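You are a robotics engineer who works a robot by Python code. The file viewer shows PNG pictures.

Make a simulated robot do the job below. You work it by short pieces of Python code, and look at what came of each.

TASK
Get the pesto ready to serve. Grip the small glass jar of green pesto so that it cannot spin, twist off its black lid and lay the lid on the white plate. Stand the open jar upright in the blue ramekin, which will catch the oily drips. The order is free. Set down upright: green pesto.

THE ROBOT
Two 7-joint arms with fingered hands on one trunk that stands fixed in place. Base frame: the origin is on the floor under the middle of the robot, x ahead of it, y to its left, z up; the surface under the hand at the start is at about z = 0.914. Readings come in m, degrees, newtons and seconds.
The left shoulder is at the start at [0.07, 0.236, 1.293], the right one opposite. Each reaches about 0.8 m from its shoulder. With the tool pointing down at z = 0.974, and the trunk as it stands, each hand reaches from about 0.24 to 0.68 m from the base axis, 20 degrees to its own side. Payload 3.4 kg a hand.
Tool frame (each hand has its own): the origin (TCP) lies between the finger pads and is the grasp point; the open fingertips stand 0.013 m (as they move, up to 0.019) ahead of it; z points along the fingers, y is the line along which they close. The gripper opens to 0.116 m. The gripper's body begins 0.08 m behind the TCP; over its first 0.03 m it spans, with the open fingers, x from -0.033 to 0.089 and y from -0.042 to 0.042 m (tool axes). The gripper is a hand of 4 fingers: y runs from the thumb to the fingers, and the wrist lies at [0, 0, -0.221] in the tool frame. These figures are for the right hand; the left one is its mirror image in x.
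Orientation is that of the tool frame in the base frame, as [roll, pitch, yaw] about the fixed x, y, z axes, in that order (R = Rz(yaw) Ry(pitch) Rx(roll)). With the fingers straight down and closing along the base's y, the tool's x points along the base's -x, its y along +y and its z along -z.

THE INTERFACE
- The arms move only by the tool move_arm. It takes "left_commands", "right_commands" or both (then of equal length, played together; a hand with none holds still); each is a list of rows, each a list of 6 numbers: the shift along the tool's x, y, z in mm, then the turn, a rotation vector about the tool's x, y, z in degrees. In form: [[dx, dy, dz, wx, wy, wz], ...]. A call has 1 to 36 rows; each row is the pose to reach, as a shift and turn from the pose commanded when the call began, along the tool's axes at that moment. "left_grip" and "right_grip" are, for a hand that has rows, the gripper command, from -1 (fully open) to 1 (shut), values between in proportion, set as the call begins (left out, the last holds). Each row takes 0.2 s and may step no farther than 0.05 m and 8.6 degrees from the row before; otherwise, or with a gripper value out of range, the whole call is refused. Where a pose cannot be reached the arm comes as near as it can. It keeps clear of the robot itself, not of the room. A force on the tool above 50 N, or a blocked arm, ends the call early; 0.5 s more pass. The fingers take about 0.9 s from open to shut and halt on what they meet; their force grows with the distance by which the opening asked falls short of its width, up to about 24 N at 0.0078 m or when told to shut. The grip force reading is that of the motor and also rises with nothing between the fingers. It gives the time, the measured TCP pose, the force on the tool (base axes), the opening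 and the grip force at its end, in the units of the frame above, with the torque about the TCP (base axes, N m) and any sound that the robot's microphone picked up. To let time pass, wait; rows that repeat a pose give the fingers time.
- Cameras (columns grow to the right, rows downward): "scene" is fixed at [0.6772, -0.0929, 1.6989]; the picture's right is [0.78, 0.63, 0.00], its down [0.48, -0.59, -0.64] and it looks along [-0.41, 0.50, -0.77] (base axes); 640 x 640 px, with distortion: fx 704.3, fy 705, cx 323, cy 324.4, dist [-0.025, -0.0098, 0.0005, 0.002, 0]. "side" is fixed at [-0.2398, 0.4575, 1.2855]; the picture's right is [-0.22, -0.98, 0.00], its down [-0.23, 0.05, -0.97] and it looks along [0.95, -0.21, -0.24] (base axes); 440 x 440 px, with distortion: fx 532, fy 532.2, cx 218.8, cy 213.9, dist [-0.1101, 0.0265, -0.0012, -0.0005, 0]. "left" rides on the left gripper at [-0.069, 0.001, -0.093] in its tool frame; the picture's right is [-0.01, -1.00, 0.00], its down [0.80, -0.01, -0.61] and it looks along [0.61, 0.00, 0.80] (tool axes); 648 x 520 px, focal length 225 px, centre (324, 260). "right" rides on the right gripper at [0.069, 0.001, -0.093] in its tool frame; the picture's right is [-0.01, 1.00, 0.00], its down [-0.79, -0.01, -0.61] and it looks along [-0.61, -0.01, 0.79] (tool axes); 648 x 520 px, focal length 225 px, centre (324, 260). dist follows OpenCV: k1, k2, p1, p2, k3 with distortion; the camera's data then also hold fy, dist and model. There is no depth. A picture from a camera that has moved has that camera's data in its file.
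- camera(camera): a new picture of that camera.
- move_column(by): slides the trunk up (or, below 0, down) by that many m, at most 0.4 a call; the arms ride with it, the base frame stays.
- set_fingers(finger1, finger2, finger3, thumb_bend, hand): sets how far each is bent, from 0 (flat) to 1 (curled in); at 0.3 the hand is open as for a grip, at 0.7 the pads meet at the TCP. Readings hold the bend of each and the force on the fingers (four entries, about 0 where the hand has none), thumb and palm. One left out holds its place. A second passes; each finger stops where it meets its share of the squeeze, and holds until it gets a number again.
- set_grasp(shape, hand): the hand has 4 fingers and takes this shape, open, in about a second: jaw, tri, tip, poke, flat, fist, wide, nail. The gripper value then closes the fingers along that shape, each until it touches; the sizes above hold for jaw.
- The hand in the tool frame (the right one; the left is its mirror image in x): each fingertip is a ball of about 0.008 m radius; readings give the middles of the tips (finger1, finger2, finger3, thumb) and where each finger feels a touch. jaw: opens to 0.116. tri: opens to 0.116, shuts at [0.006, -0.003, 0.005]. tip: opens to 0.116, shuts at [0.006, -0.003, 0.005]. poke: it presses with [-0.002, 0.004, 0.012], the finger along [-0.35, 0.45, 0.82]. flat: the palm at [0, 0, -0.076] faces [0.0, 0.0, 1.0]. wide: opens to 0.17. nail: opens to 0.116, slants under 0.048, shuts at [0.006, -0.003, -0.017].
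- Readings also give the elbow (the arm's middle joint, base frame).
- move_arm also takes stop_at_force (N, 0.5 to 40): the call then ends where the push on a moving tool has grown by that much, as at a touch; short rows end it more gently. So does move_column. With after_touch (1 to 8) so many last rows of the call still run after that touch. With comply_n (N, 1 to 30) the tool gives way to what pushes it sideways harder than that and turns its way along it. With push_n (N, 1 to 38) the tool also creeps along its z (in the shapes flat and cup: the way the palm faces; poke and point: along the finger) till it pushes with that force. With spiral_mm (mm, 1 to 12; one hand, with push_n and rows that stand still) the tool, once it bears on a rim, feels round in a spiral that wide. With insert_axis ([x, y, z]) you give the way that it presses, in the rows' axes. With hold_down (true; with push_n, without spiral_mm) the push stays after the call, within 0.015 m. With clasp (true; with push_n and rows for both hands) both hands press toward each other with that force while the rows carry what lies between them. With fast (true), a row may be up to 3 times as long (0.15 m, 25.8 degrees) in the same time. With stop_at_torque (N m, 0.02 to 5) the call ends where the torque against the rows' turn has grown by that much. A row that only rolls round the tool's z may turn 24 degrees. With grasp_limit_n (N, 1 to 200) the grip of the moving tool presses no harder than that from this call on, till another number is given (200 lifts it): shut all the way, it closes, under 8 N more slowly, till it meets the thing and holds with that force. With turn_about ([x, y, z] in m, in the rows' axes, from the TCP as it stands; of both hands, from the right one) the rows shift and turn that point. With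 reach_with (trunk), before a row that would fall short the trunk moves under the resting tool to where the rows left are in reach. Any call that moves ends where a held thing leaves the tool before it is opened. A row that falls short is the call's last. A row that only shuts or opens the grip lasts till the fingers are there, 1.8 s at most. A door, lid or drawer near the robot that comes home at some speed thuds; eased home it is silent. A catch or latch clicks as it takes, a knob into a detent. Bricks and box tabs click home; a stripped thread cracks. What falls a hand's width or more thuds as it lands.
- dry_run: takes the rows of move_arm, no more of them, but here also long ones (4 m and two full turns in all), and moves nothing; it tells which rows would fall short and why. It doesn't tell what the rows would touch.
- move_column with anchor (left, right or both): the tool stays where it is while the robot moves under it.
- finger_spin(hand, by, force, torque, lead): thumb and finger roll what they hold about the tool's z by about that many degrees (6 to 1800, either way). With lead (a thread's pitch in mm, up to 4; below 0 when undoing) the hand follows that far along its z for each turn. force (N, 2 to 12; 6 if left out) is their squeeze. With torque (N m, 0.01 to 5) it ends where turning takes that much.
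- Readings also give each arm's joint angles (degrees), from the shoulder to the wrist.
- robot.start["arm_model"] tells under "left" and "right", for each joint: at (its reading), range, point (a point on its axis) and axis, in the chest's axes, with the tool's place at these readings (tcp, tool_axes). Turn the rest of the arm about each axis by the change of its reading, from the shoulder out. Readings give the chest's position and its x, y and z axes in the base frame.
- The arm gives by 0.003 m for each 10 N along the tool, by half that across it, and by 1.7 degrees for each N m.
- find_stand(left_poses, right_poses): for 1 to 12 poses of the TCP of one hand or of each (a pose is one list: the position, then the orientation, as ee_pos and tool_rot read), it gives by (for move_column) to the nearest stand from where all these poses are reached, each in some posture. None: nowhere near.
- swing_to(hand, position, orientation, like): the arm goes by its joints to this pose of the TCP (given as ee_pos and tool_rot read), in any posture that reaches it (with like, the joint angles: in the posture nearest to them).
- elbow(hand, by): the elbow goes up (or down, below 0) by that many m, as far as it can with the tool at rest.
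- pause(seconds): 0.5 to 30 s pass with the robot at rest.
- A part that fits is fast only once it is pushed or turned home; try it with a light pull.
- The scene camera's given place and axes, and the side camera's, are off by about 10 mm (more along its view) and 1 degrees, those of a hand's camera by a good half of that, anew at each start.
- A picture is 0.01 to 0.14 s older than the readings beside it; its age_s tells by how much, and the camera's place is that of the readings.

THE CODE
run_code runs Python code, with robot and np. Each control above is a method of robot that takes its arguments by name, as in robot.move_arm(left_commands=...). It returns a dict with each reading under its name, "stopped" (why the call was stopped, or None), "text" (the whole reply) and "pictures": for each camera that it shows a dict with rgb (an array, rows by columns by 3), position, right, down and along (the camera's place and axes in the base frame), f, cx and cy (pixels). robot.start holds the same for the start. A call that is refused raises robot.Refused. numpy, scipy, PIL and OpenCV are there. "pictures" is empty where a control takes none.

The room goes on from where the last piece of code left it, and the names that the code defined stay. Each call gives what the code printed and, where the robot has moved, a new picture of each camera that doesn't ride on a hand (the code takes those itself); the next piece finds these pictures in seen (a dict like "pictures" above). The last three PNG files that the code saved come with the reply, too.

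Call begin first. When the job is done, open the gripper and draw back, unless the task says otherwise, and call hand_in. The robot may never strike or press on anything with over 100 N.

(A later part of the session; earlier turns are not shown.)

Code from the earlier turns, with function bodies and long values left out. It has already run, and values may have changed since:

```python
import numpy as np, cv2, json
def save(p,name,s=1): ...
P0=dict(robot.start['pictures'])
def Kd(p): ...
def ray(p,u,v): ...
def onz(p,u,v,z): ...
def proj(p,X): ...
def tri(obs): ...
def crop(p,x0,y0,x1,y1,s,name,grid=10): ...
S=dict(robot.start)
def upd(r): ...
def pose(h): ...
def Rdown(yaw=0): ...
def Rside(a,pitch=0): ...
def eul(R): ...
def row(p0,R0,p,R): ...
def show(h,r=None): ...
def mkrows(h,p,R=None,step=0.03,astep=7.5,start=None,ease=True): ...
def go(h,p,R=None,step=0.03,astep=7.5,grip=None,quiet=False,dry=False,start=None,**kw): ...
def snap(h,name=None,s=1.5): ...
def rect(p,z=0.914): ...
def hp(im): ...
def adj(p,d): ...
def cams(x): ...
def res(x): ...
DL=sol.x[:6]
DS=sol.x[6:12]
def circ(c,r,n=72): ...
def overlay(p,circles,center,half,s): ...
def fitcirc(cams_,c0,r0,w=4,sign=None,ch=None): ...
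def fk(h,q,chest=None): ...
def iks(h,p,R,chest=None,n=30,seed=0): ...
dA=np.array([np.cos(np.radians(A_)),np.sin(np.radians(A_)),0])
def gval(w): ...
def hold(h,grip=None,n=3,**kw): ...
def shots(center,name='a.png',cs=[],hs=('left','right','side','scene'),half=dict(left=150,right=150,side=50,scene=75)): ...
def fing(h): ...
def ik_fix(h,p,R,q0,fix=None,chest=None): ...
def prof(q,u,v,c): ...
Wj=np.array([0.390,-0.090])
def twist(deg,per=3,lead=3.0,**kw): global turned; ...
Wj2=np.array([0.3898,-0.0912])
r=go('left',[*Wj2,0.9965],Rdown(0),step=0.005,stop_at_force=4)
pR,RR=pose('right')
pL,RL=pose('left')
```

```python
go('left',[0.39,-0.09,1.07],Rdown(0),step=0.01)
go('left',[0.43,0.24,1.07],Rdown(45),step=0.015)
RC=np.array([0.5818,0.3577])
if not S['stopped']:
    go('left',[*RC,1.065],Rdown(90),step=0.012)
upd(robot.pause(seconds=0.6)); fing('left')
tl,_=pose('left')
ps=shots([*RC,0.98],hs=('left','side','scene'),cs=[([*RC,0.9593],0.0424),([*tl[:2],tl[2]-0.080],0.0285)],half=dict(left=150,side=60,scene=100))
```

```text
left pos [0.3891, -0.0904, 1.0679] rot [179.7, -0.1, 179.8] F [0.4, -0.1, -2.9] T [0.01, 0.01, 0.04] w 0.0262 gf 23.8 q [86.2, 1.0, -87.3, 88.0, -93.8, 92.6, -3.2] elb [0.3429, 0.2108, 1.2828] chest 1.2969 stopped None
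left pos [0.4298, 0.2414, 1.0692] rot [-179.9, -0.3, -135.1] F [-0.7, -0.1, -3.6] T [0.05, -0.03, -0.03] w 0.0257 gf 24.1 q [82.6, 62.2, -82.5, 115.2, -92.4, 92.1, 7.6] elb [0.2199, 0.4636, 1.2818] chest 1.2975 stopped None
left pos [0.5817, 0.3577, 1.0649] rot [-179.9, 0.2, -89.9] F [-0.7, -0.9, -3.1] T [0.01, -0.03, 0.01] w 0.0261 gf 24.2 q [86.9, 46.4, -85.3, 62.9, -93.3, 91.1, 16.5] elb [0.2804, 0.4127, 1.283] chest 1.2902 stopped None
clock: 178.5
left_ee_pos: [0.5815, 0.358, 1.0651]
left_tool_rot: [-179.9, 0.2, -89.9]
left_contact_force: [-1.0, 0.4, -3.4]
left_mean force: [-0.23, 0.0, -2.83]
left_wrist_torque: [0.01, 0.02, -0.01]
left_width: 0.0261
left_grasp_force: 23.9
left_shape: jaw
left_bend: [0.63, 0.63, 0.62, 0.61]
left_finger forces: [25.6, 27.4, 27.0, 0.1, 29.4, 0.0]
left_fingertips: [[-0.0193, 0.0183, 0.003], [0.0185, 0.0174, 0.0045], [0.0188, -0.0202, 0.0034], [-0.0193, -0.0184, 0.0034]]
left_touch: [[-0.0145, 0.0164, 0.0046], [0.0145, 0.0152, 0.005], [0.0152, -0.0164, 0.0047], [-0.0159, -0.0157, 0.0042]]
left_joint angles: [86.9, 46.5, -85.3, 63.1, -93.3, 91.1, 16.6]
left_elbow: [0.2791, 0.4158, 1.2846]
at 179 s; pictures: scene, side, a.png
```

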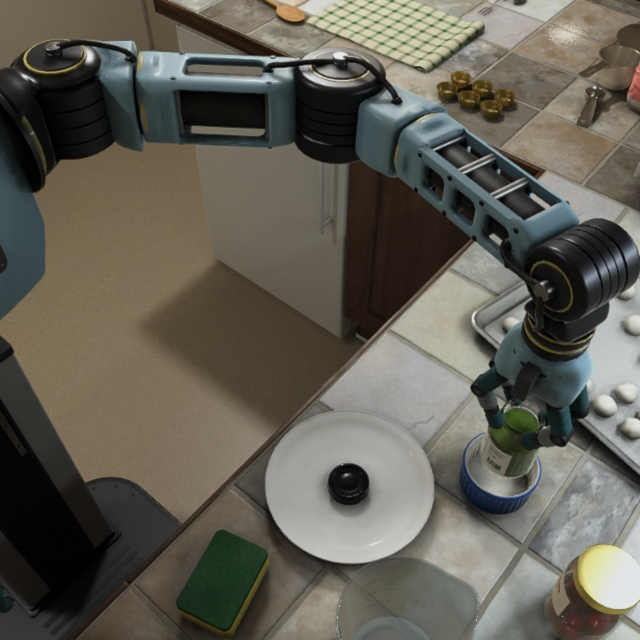

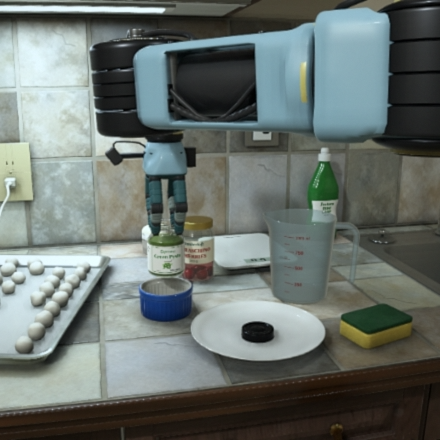

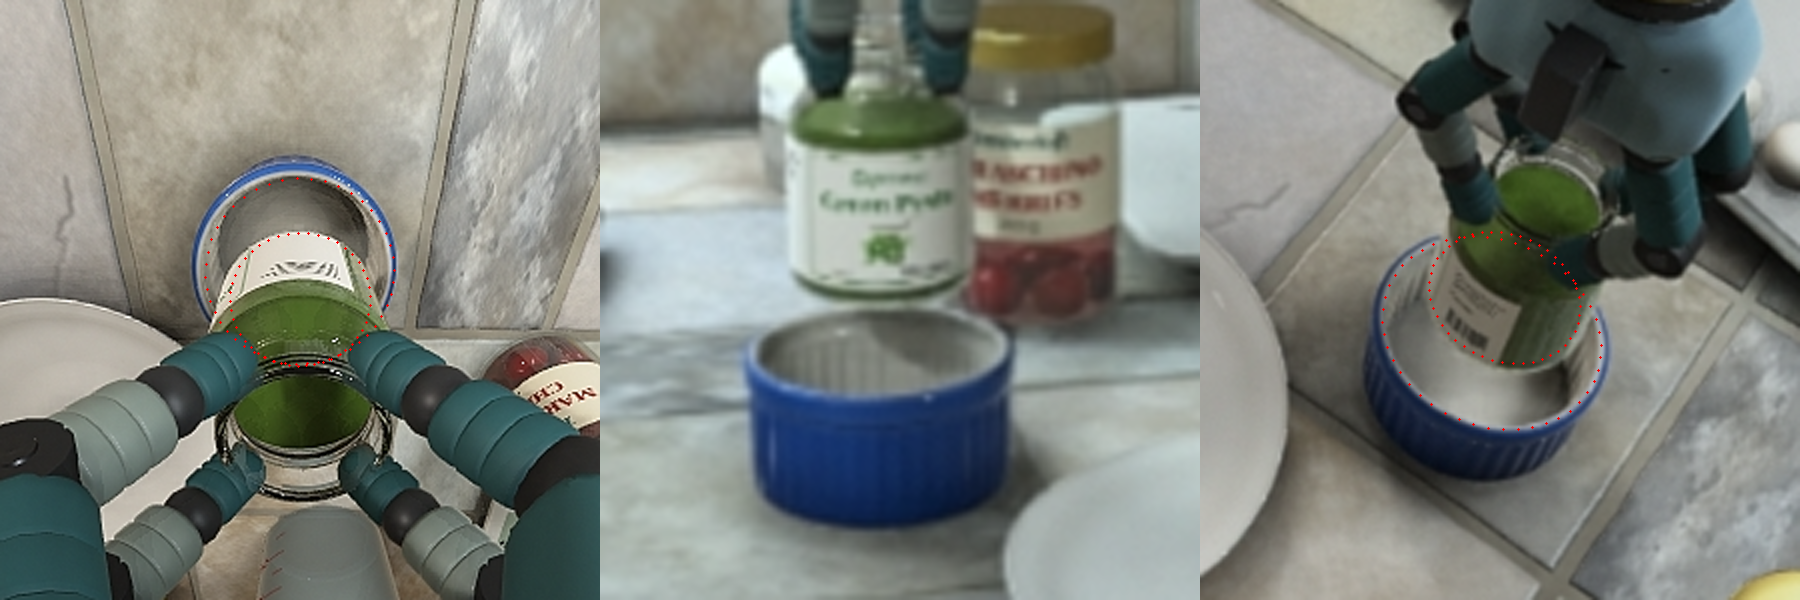

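```python
RC=np.array([0.581,0.359])
r=go('left',[*RC,1.014],Rdown(90),step=0.005,stop_at_force=3)
if not r['stopped']:
    r=go('left',[*RC,0.994],Rdown(90),step=0.0012,stop_at_force=3)
upd(robot.pause(seconds=0.6)); fing('left')
ps=shots([*RC,0.96],hs=('left','side','scene'),half=dict(left=150,side=60,scene=100))
```

```text
left pos [0.5818, 0.358, 1.0157] rot [179.7, -0.1, -90.0] F [-0.5, -0.2, -2.3] T [-0.04, 0.0, 0.0] w 0.0261 gf 24.2 q [81.8, 45.1, -86.1, 60.5, -93.9, 85.7, 15.3] elb [0.2803, 0.4105, 1.2625] chest 1.2902 stopped None
left pos [0.5808, 0.3586, 1.0041] rot [179.9, -0.2, -90.1] F [0.3, -0.8, -2.5] T [-0.01, -0.01, 0.0] w 0.0262 gf 24.3 q [80.7, 45.3, -86.2, 60.6, -94.1, 84.3, 15.3] elb [0.279, 0.4126, 1.2579] chest 1.2902 stopped stopped in row 13 (left hand): the force on the tool changed by as much as was asked; the commanded pose now lies on the row's line, as far along as the tool got
clock: 185.5
left_ee_pos: [0.5807, 0.3588, 1.0041]
left_tool_rot: [179.8, -0.2, -90.0]
left_contact_force: [1.0, -0.2, -3.2]
left_mean force: [0.2, 0.0, -2.46]
left_wrist_torque: [-0.01, -0.03, -0.04]
left_width: 0.0262
left_grasp_force: 24.0
left_shape: jaw
left_bend: [0.63, 0.63, 0.62, 0.61]
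left_finger forces: [26.7, 28.4, 28.3, 0.1, 29.6, 0.1]
left_fingertips: [[-0.0193, 0.0183, 0.003], [0.0185, 0.0174, 0.0045], [0.0191, -0.0196, 0.0039], [-0.0193, -0.0184, 0.0034]]
left_touch: [[-0.0143, 0.0167, 0.0053], [0.0156, 0.0147, 0.0052], [0.0145, -0.017, 0.0048], [-0.0158, -0.0163, 0.0041]]
left_joint angles: [80.7, 45.3, -86.2, 60.6, -94.1, 84.3, 15.3]
left_elbow: [0.2772, 0.4101, 1.2582]
at 186 s; pictures: scene, side, a.png
```

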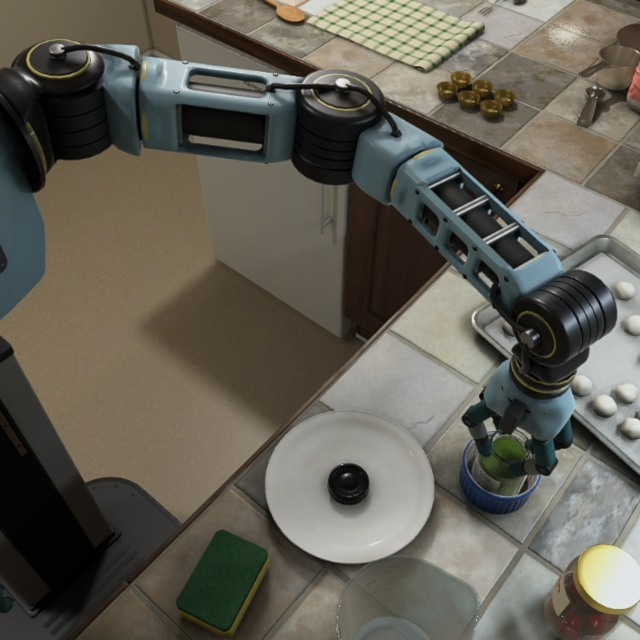

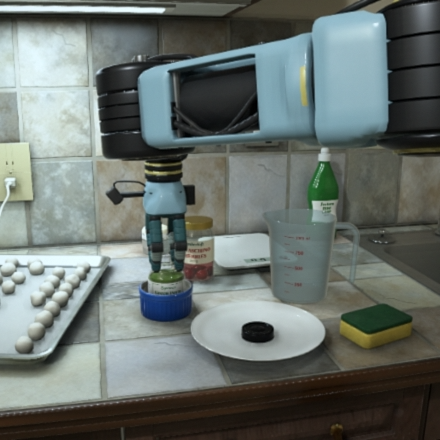

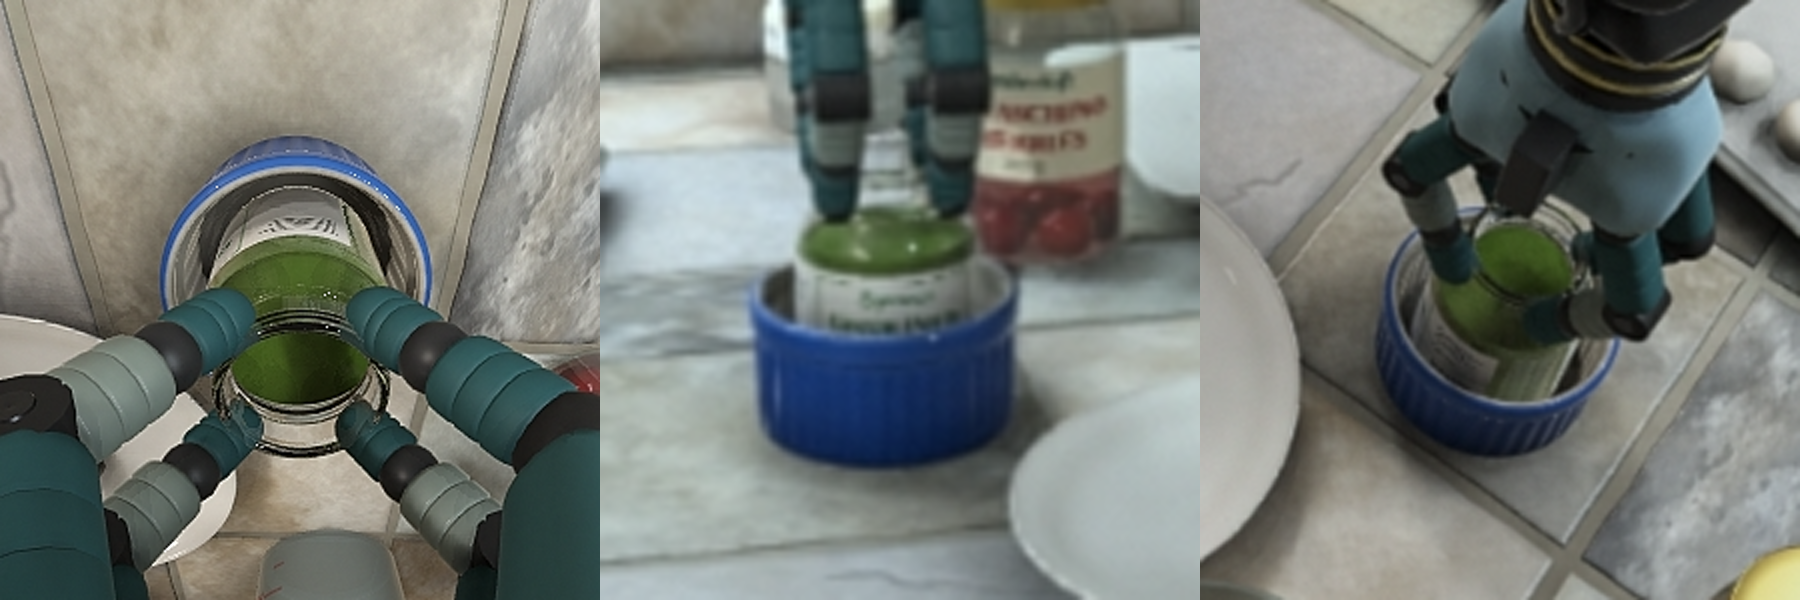

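```python
for k in range(8):
    upd(robot.move_arm(left_commands=[[0,0,0.5,0,0,0]]*5)); print(S['left_ee_pos'],S['left_mean force'])
    if S['left_mean force'][2]>-0.6: break
if S['left_mean force'][2]>-0.6:
    hold('left',gval(0.045),n=5); hold('left',gval(0.07),n=3); fing('left')
ps=shots([*RC,0.96],hs=('left','side','scene'),half=dict(left=150,side=60,scene=100))
```

```text
[0.5806, 0.359, 1.0041] [-0.36, -0.25, -1.13]
[0.5809, 0.3587, 1.0041] [-0.45, 0.35, -0.71]
[0.581, 0.3584, 1.0039] [-0.71, 0.97, 1.54]
clock: 194.3
left_ee_pos: [0.5808, 0.3576, 1.0059]
left_tool_rot: [179.8, -0.2, -90.0]
left_contact_force: [0.6, -0.7, 0.0]
left_mean force: [0.09, -0.14, 0.04]
left_wrist_torque: [0.02, 0.0, 0.0]
left_width: 0.0711
left_grasp_force: 0.1
left_shape: jaw
left_bend: [0.46, 0.46, 0.46, 0.45]
left_finger forces: [0.1, 0.0, 0.0, 0.0, 0.1, 0.1]
left_fingertips: [[-0.0184, 0.0424, 0.0052], [0.0185, 0.0429, 0.0043], [0.0184, -0.0415, 0.0048], [-0.0184, -0.0432, 0.0042]]
left_joint angles: [80.7, 45.0, -86.2, 60.1, -94.1, 84.3, 15.2]
left_elbow: [0.2796, 0.4081, 1.2597]
left joints allow a turn about the tool's z of: [180.0, -150.0]
at 194 s; pictures: scene, side, a.png
```

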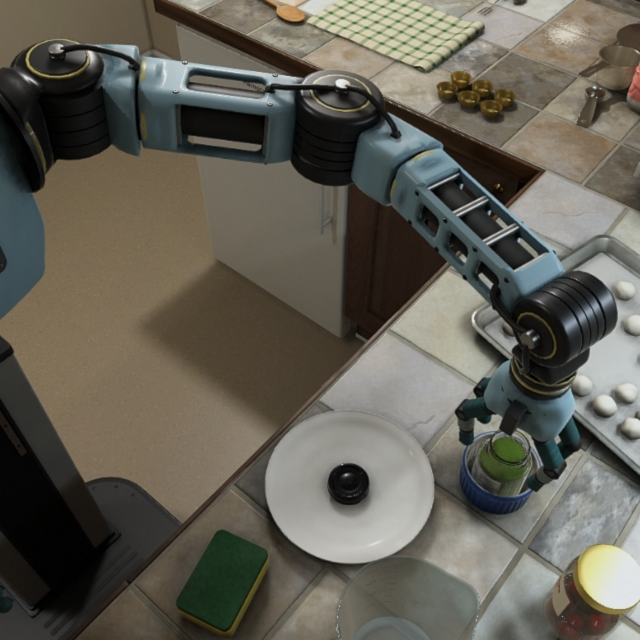

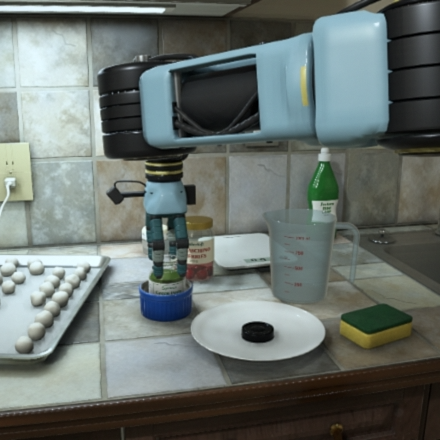

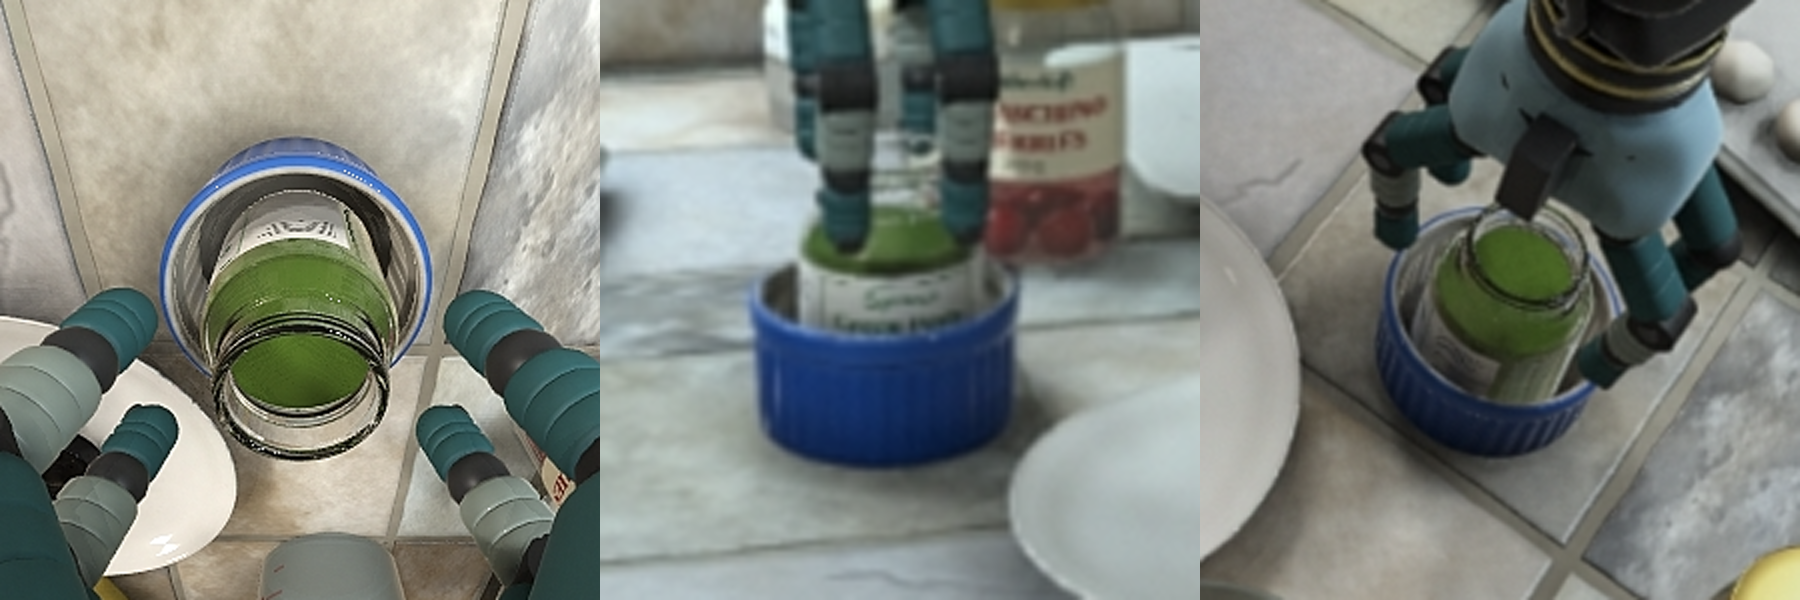

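```python
go('left',[*RC,1.06],Rdown(90),step=0.01)
go('left',[*RC,1.13],Rdown(90),step=0.02,grip=-1.0)
pt=adj(snap('left'),DL)
go('left',[0.40,0.42,1.16],Rdown(90),step=0.025)
pR,RR=pose('right')
go('right',pR-0.03*dA+[0,0,0.01],RR,step=0.012,grip=-1.0)
upd(robot.pause(seconds=2))
sc=snap('scene'); sd=snap('side')
d=np.abs(cv2.GaussianBlur(sc['rgb'],(0,0),1).astype(int)-cv2.GaussianBlur(P0['scene']['rgb'],(0,0),1).astype(int)).max(2)
save(np.hstack([sc['rgb'],np.dstack([np.clip(d*3,0,255).astype(np.uint8)]*3)]),'b.png')
cs=[([*RC,1.007],0.0215),([*RC,0.979],0.0285)]
save(np.hstack([overlay(pt,cs,[*RC,.97],75,4),overlay(adj(sc,DS),cs,[*RC,.97],75,4),crop(sd,115,225,215,325,6,None,grid=0)]),'a.png')
pf=snap('right','r.png')
```

```text
left pos [0.5791, 0.3575, 1.0576] rot [-179.8, 0.2, -89.8] F [-0.5, -0.1, 0.7] T [-0.01, 0.02, 0.02] w 0.0711 gf 0.1 q [85.7, 46.6, -84.8, 63.1, -93.8, 90.3, 16.4] elb [0.2764, 0.4141, 1.2831] chest 1.2903 stopped None
left pos [0.5821, 0.3587, 1.1295] rot [179.9, -0.3, -90.1] F [-0.8, -0.1, 1.1] T [0.03, 0.01, 0.05] w 0.1152 gf 0.1 q [92.8, 44.8, -82.6, 59.7, -92.8, 99.0, 14.8] elb [0.2854, 0.4067, 1.3076] chest 1.2903 stopped None
left pos [0.401, 0.4209, 1.1605] rot [-179.8, -0.1, -90.0] F [0.1, -1.3, -0.2] T [0.0, 0.02, 0.02] w 0.1152 gf 0.1 q [92.1, 85.8, -76.2, 107.7, -85.0, 104.8, 22.6] elb [0.119, 0.5043, 1.3014] chest 1.2914 stopped None
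right pos [0.2722, -0.1745, 0.9737] rot [-179.5, -85.6, 34.8] F [0.0, 0.5, 0.5] T [0.0, 0.0, -0.03] w 0.1161 gf 0.0 q [-54.0, 71.6, -27.3, 127.1, -124.2, -47.0, -122.7] elb [0.0044, -0.4901, 1.2136] chest 1.2932 stopped None
at 205 s; pictures: scene, side, b.png, a.png, r.png
```

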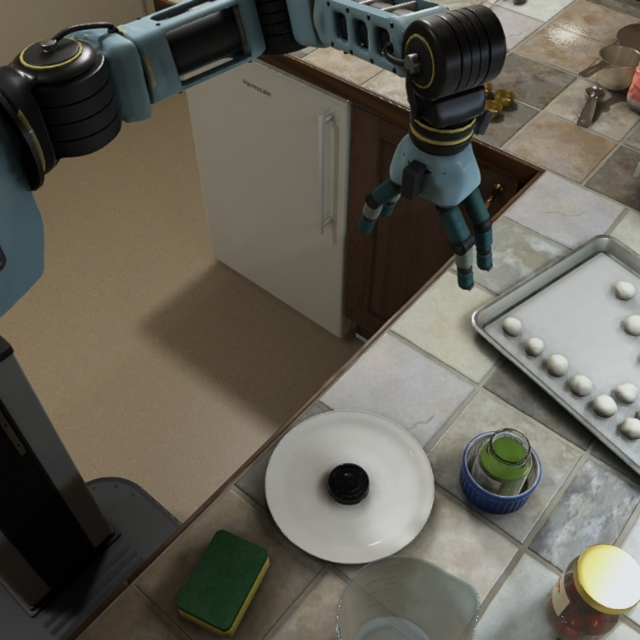

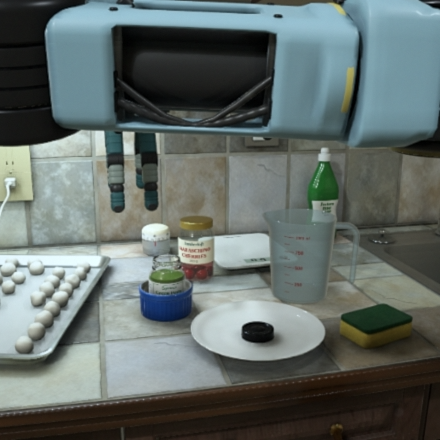

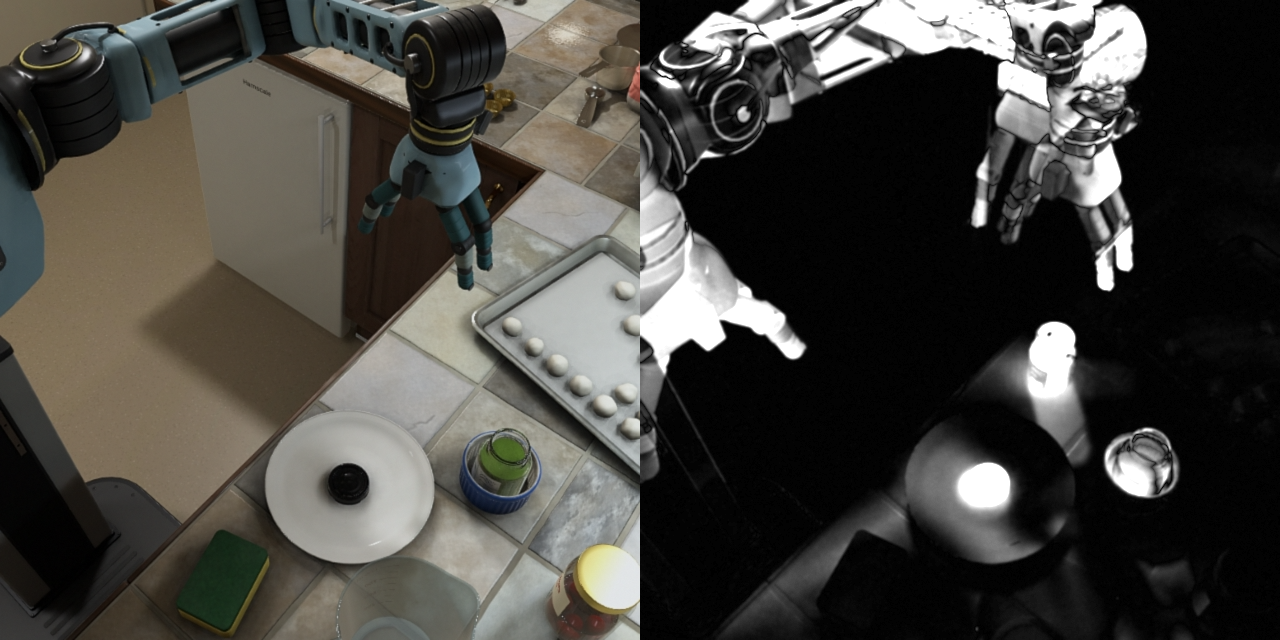

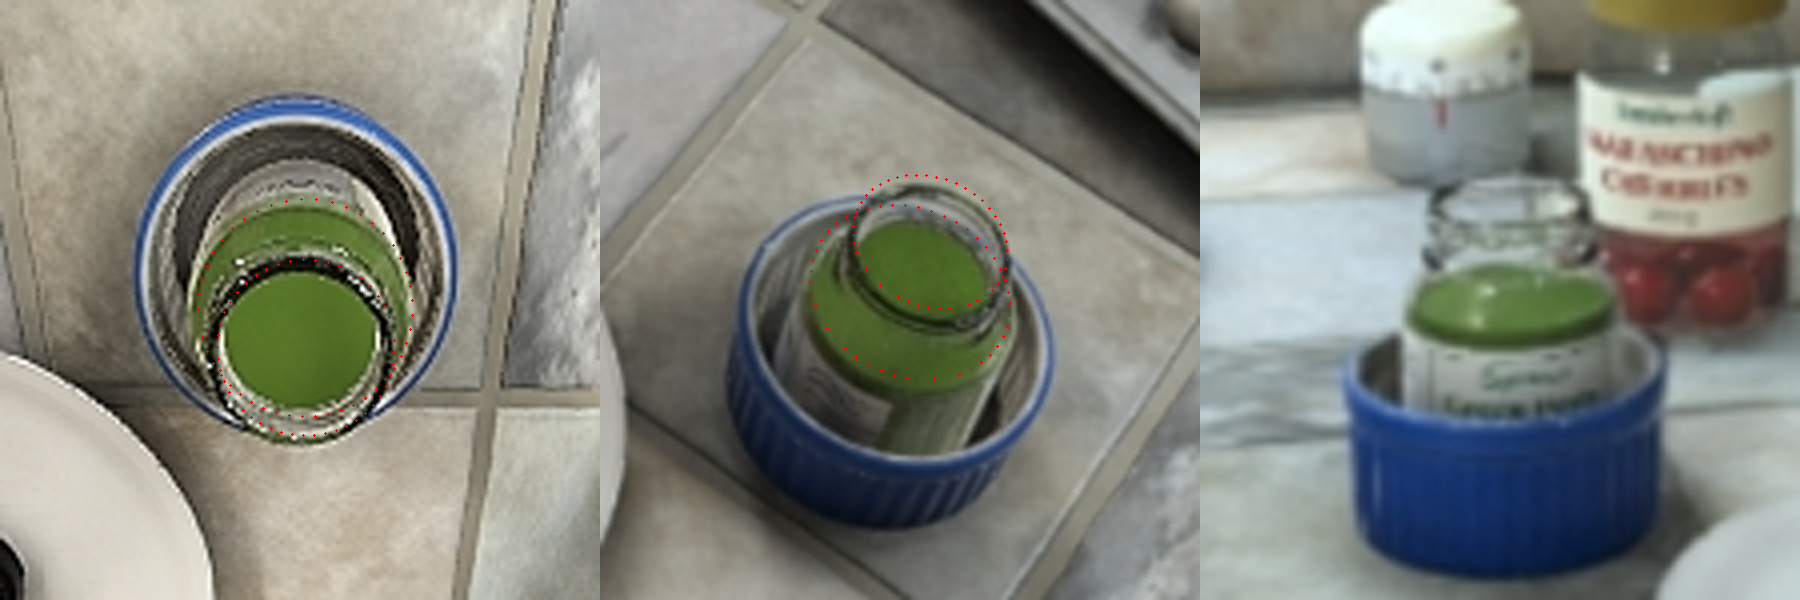

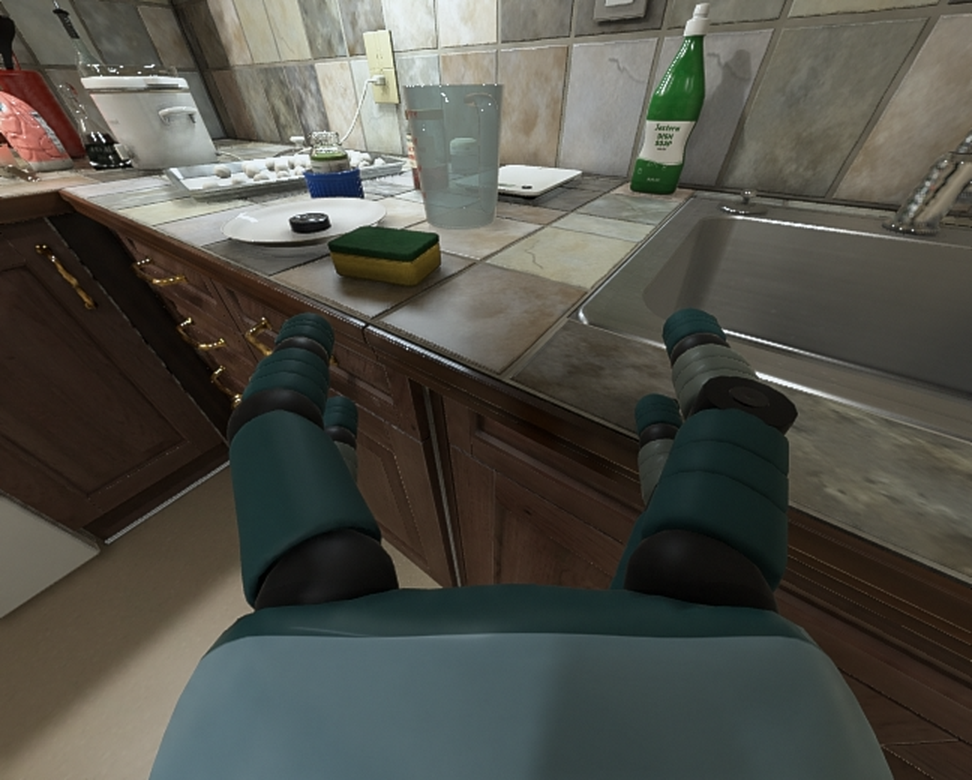

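Request:
hand_in()

```text
Handed in.
```

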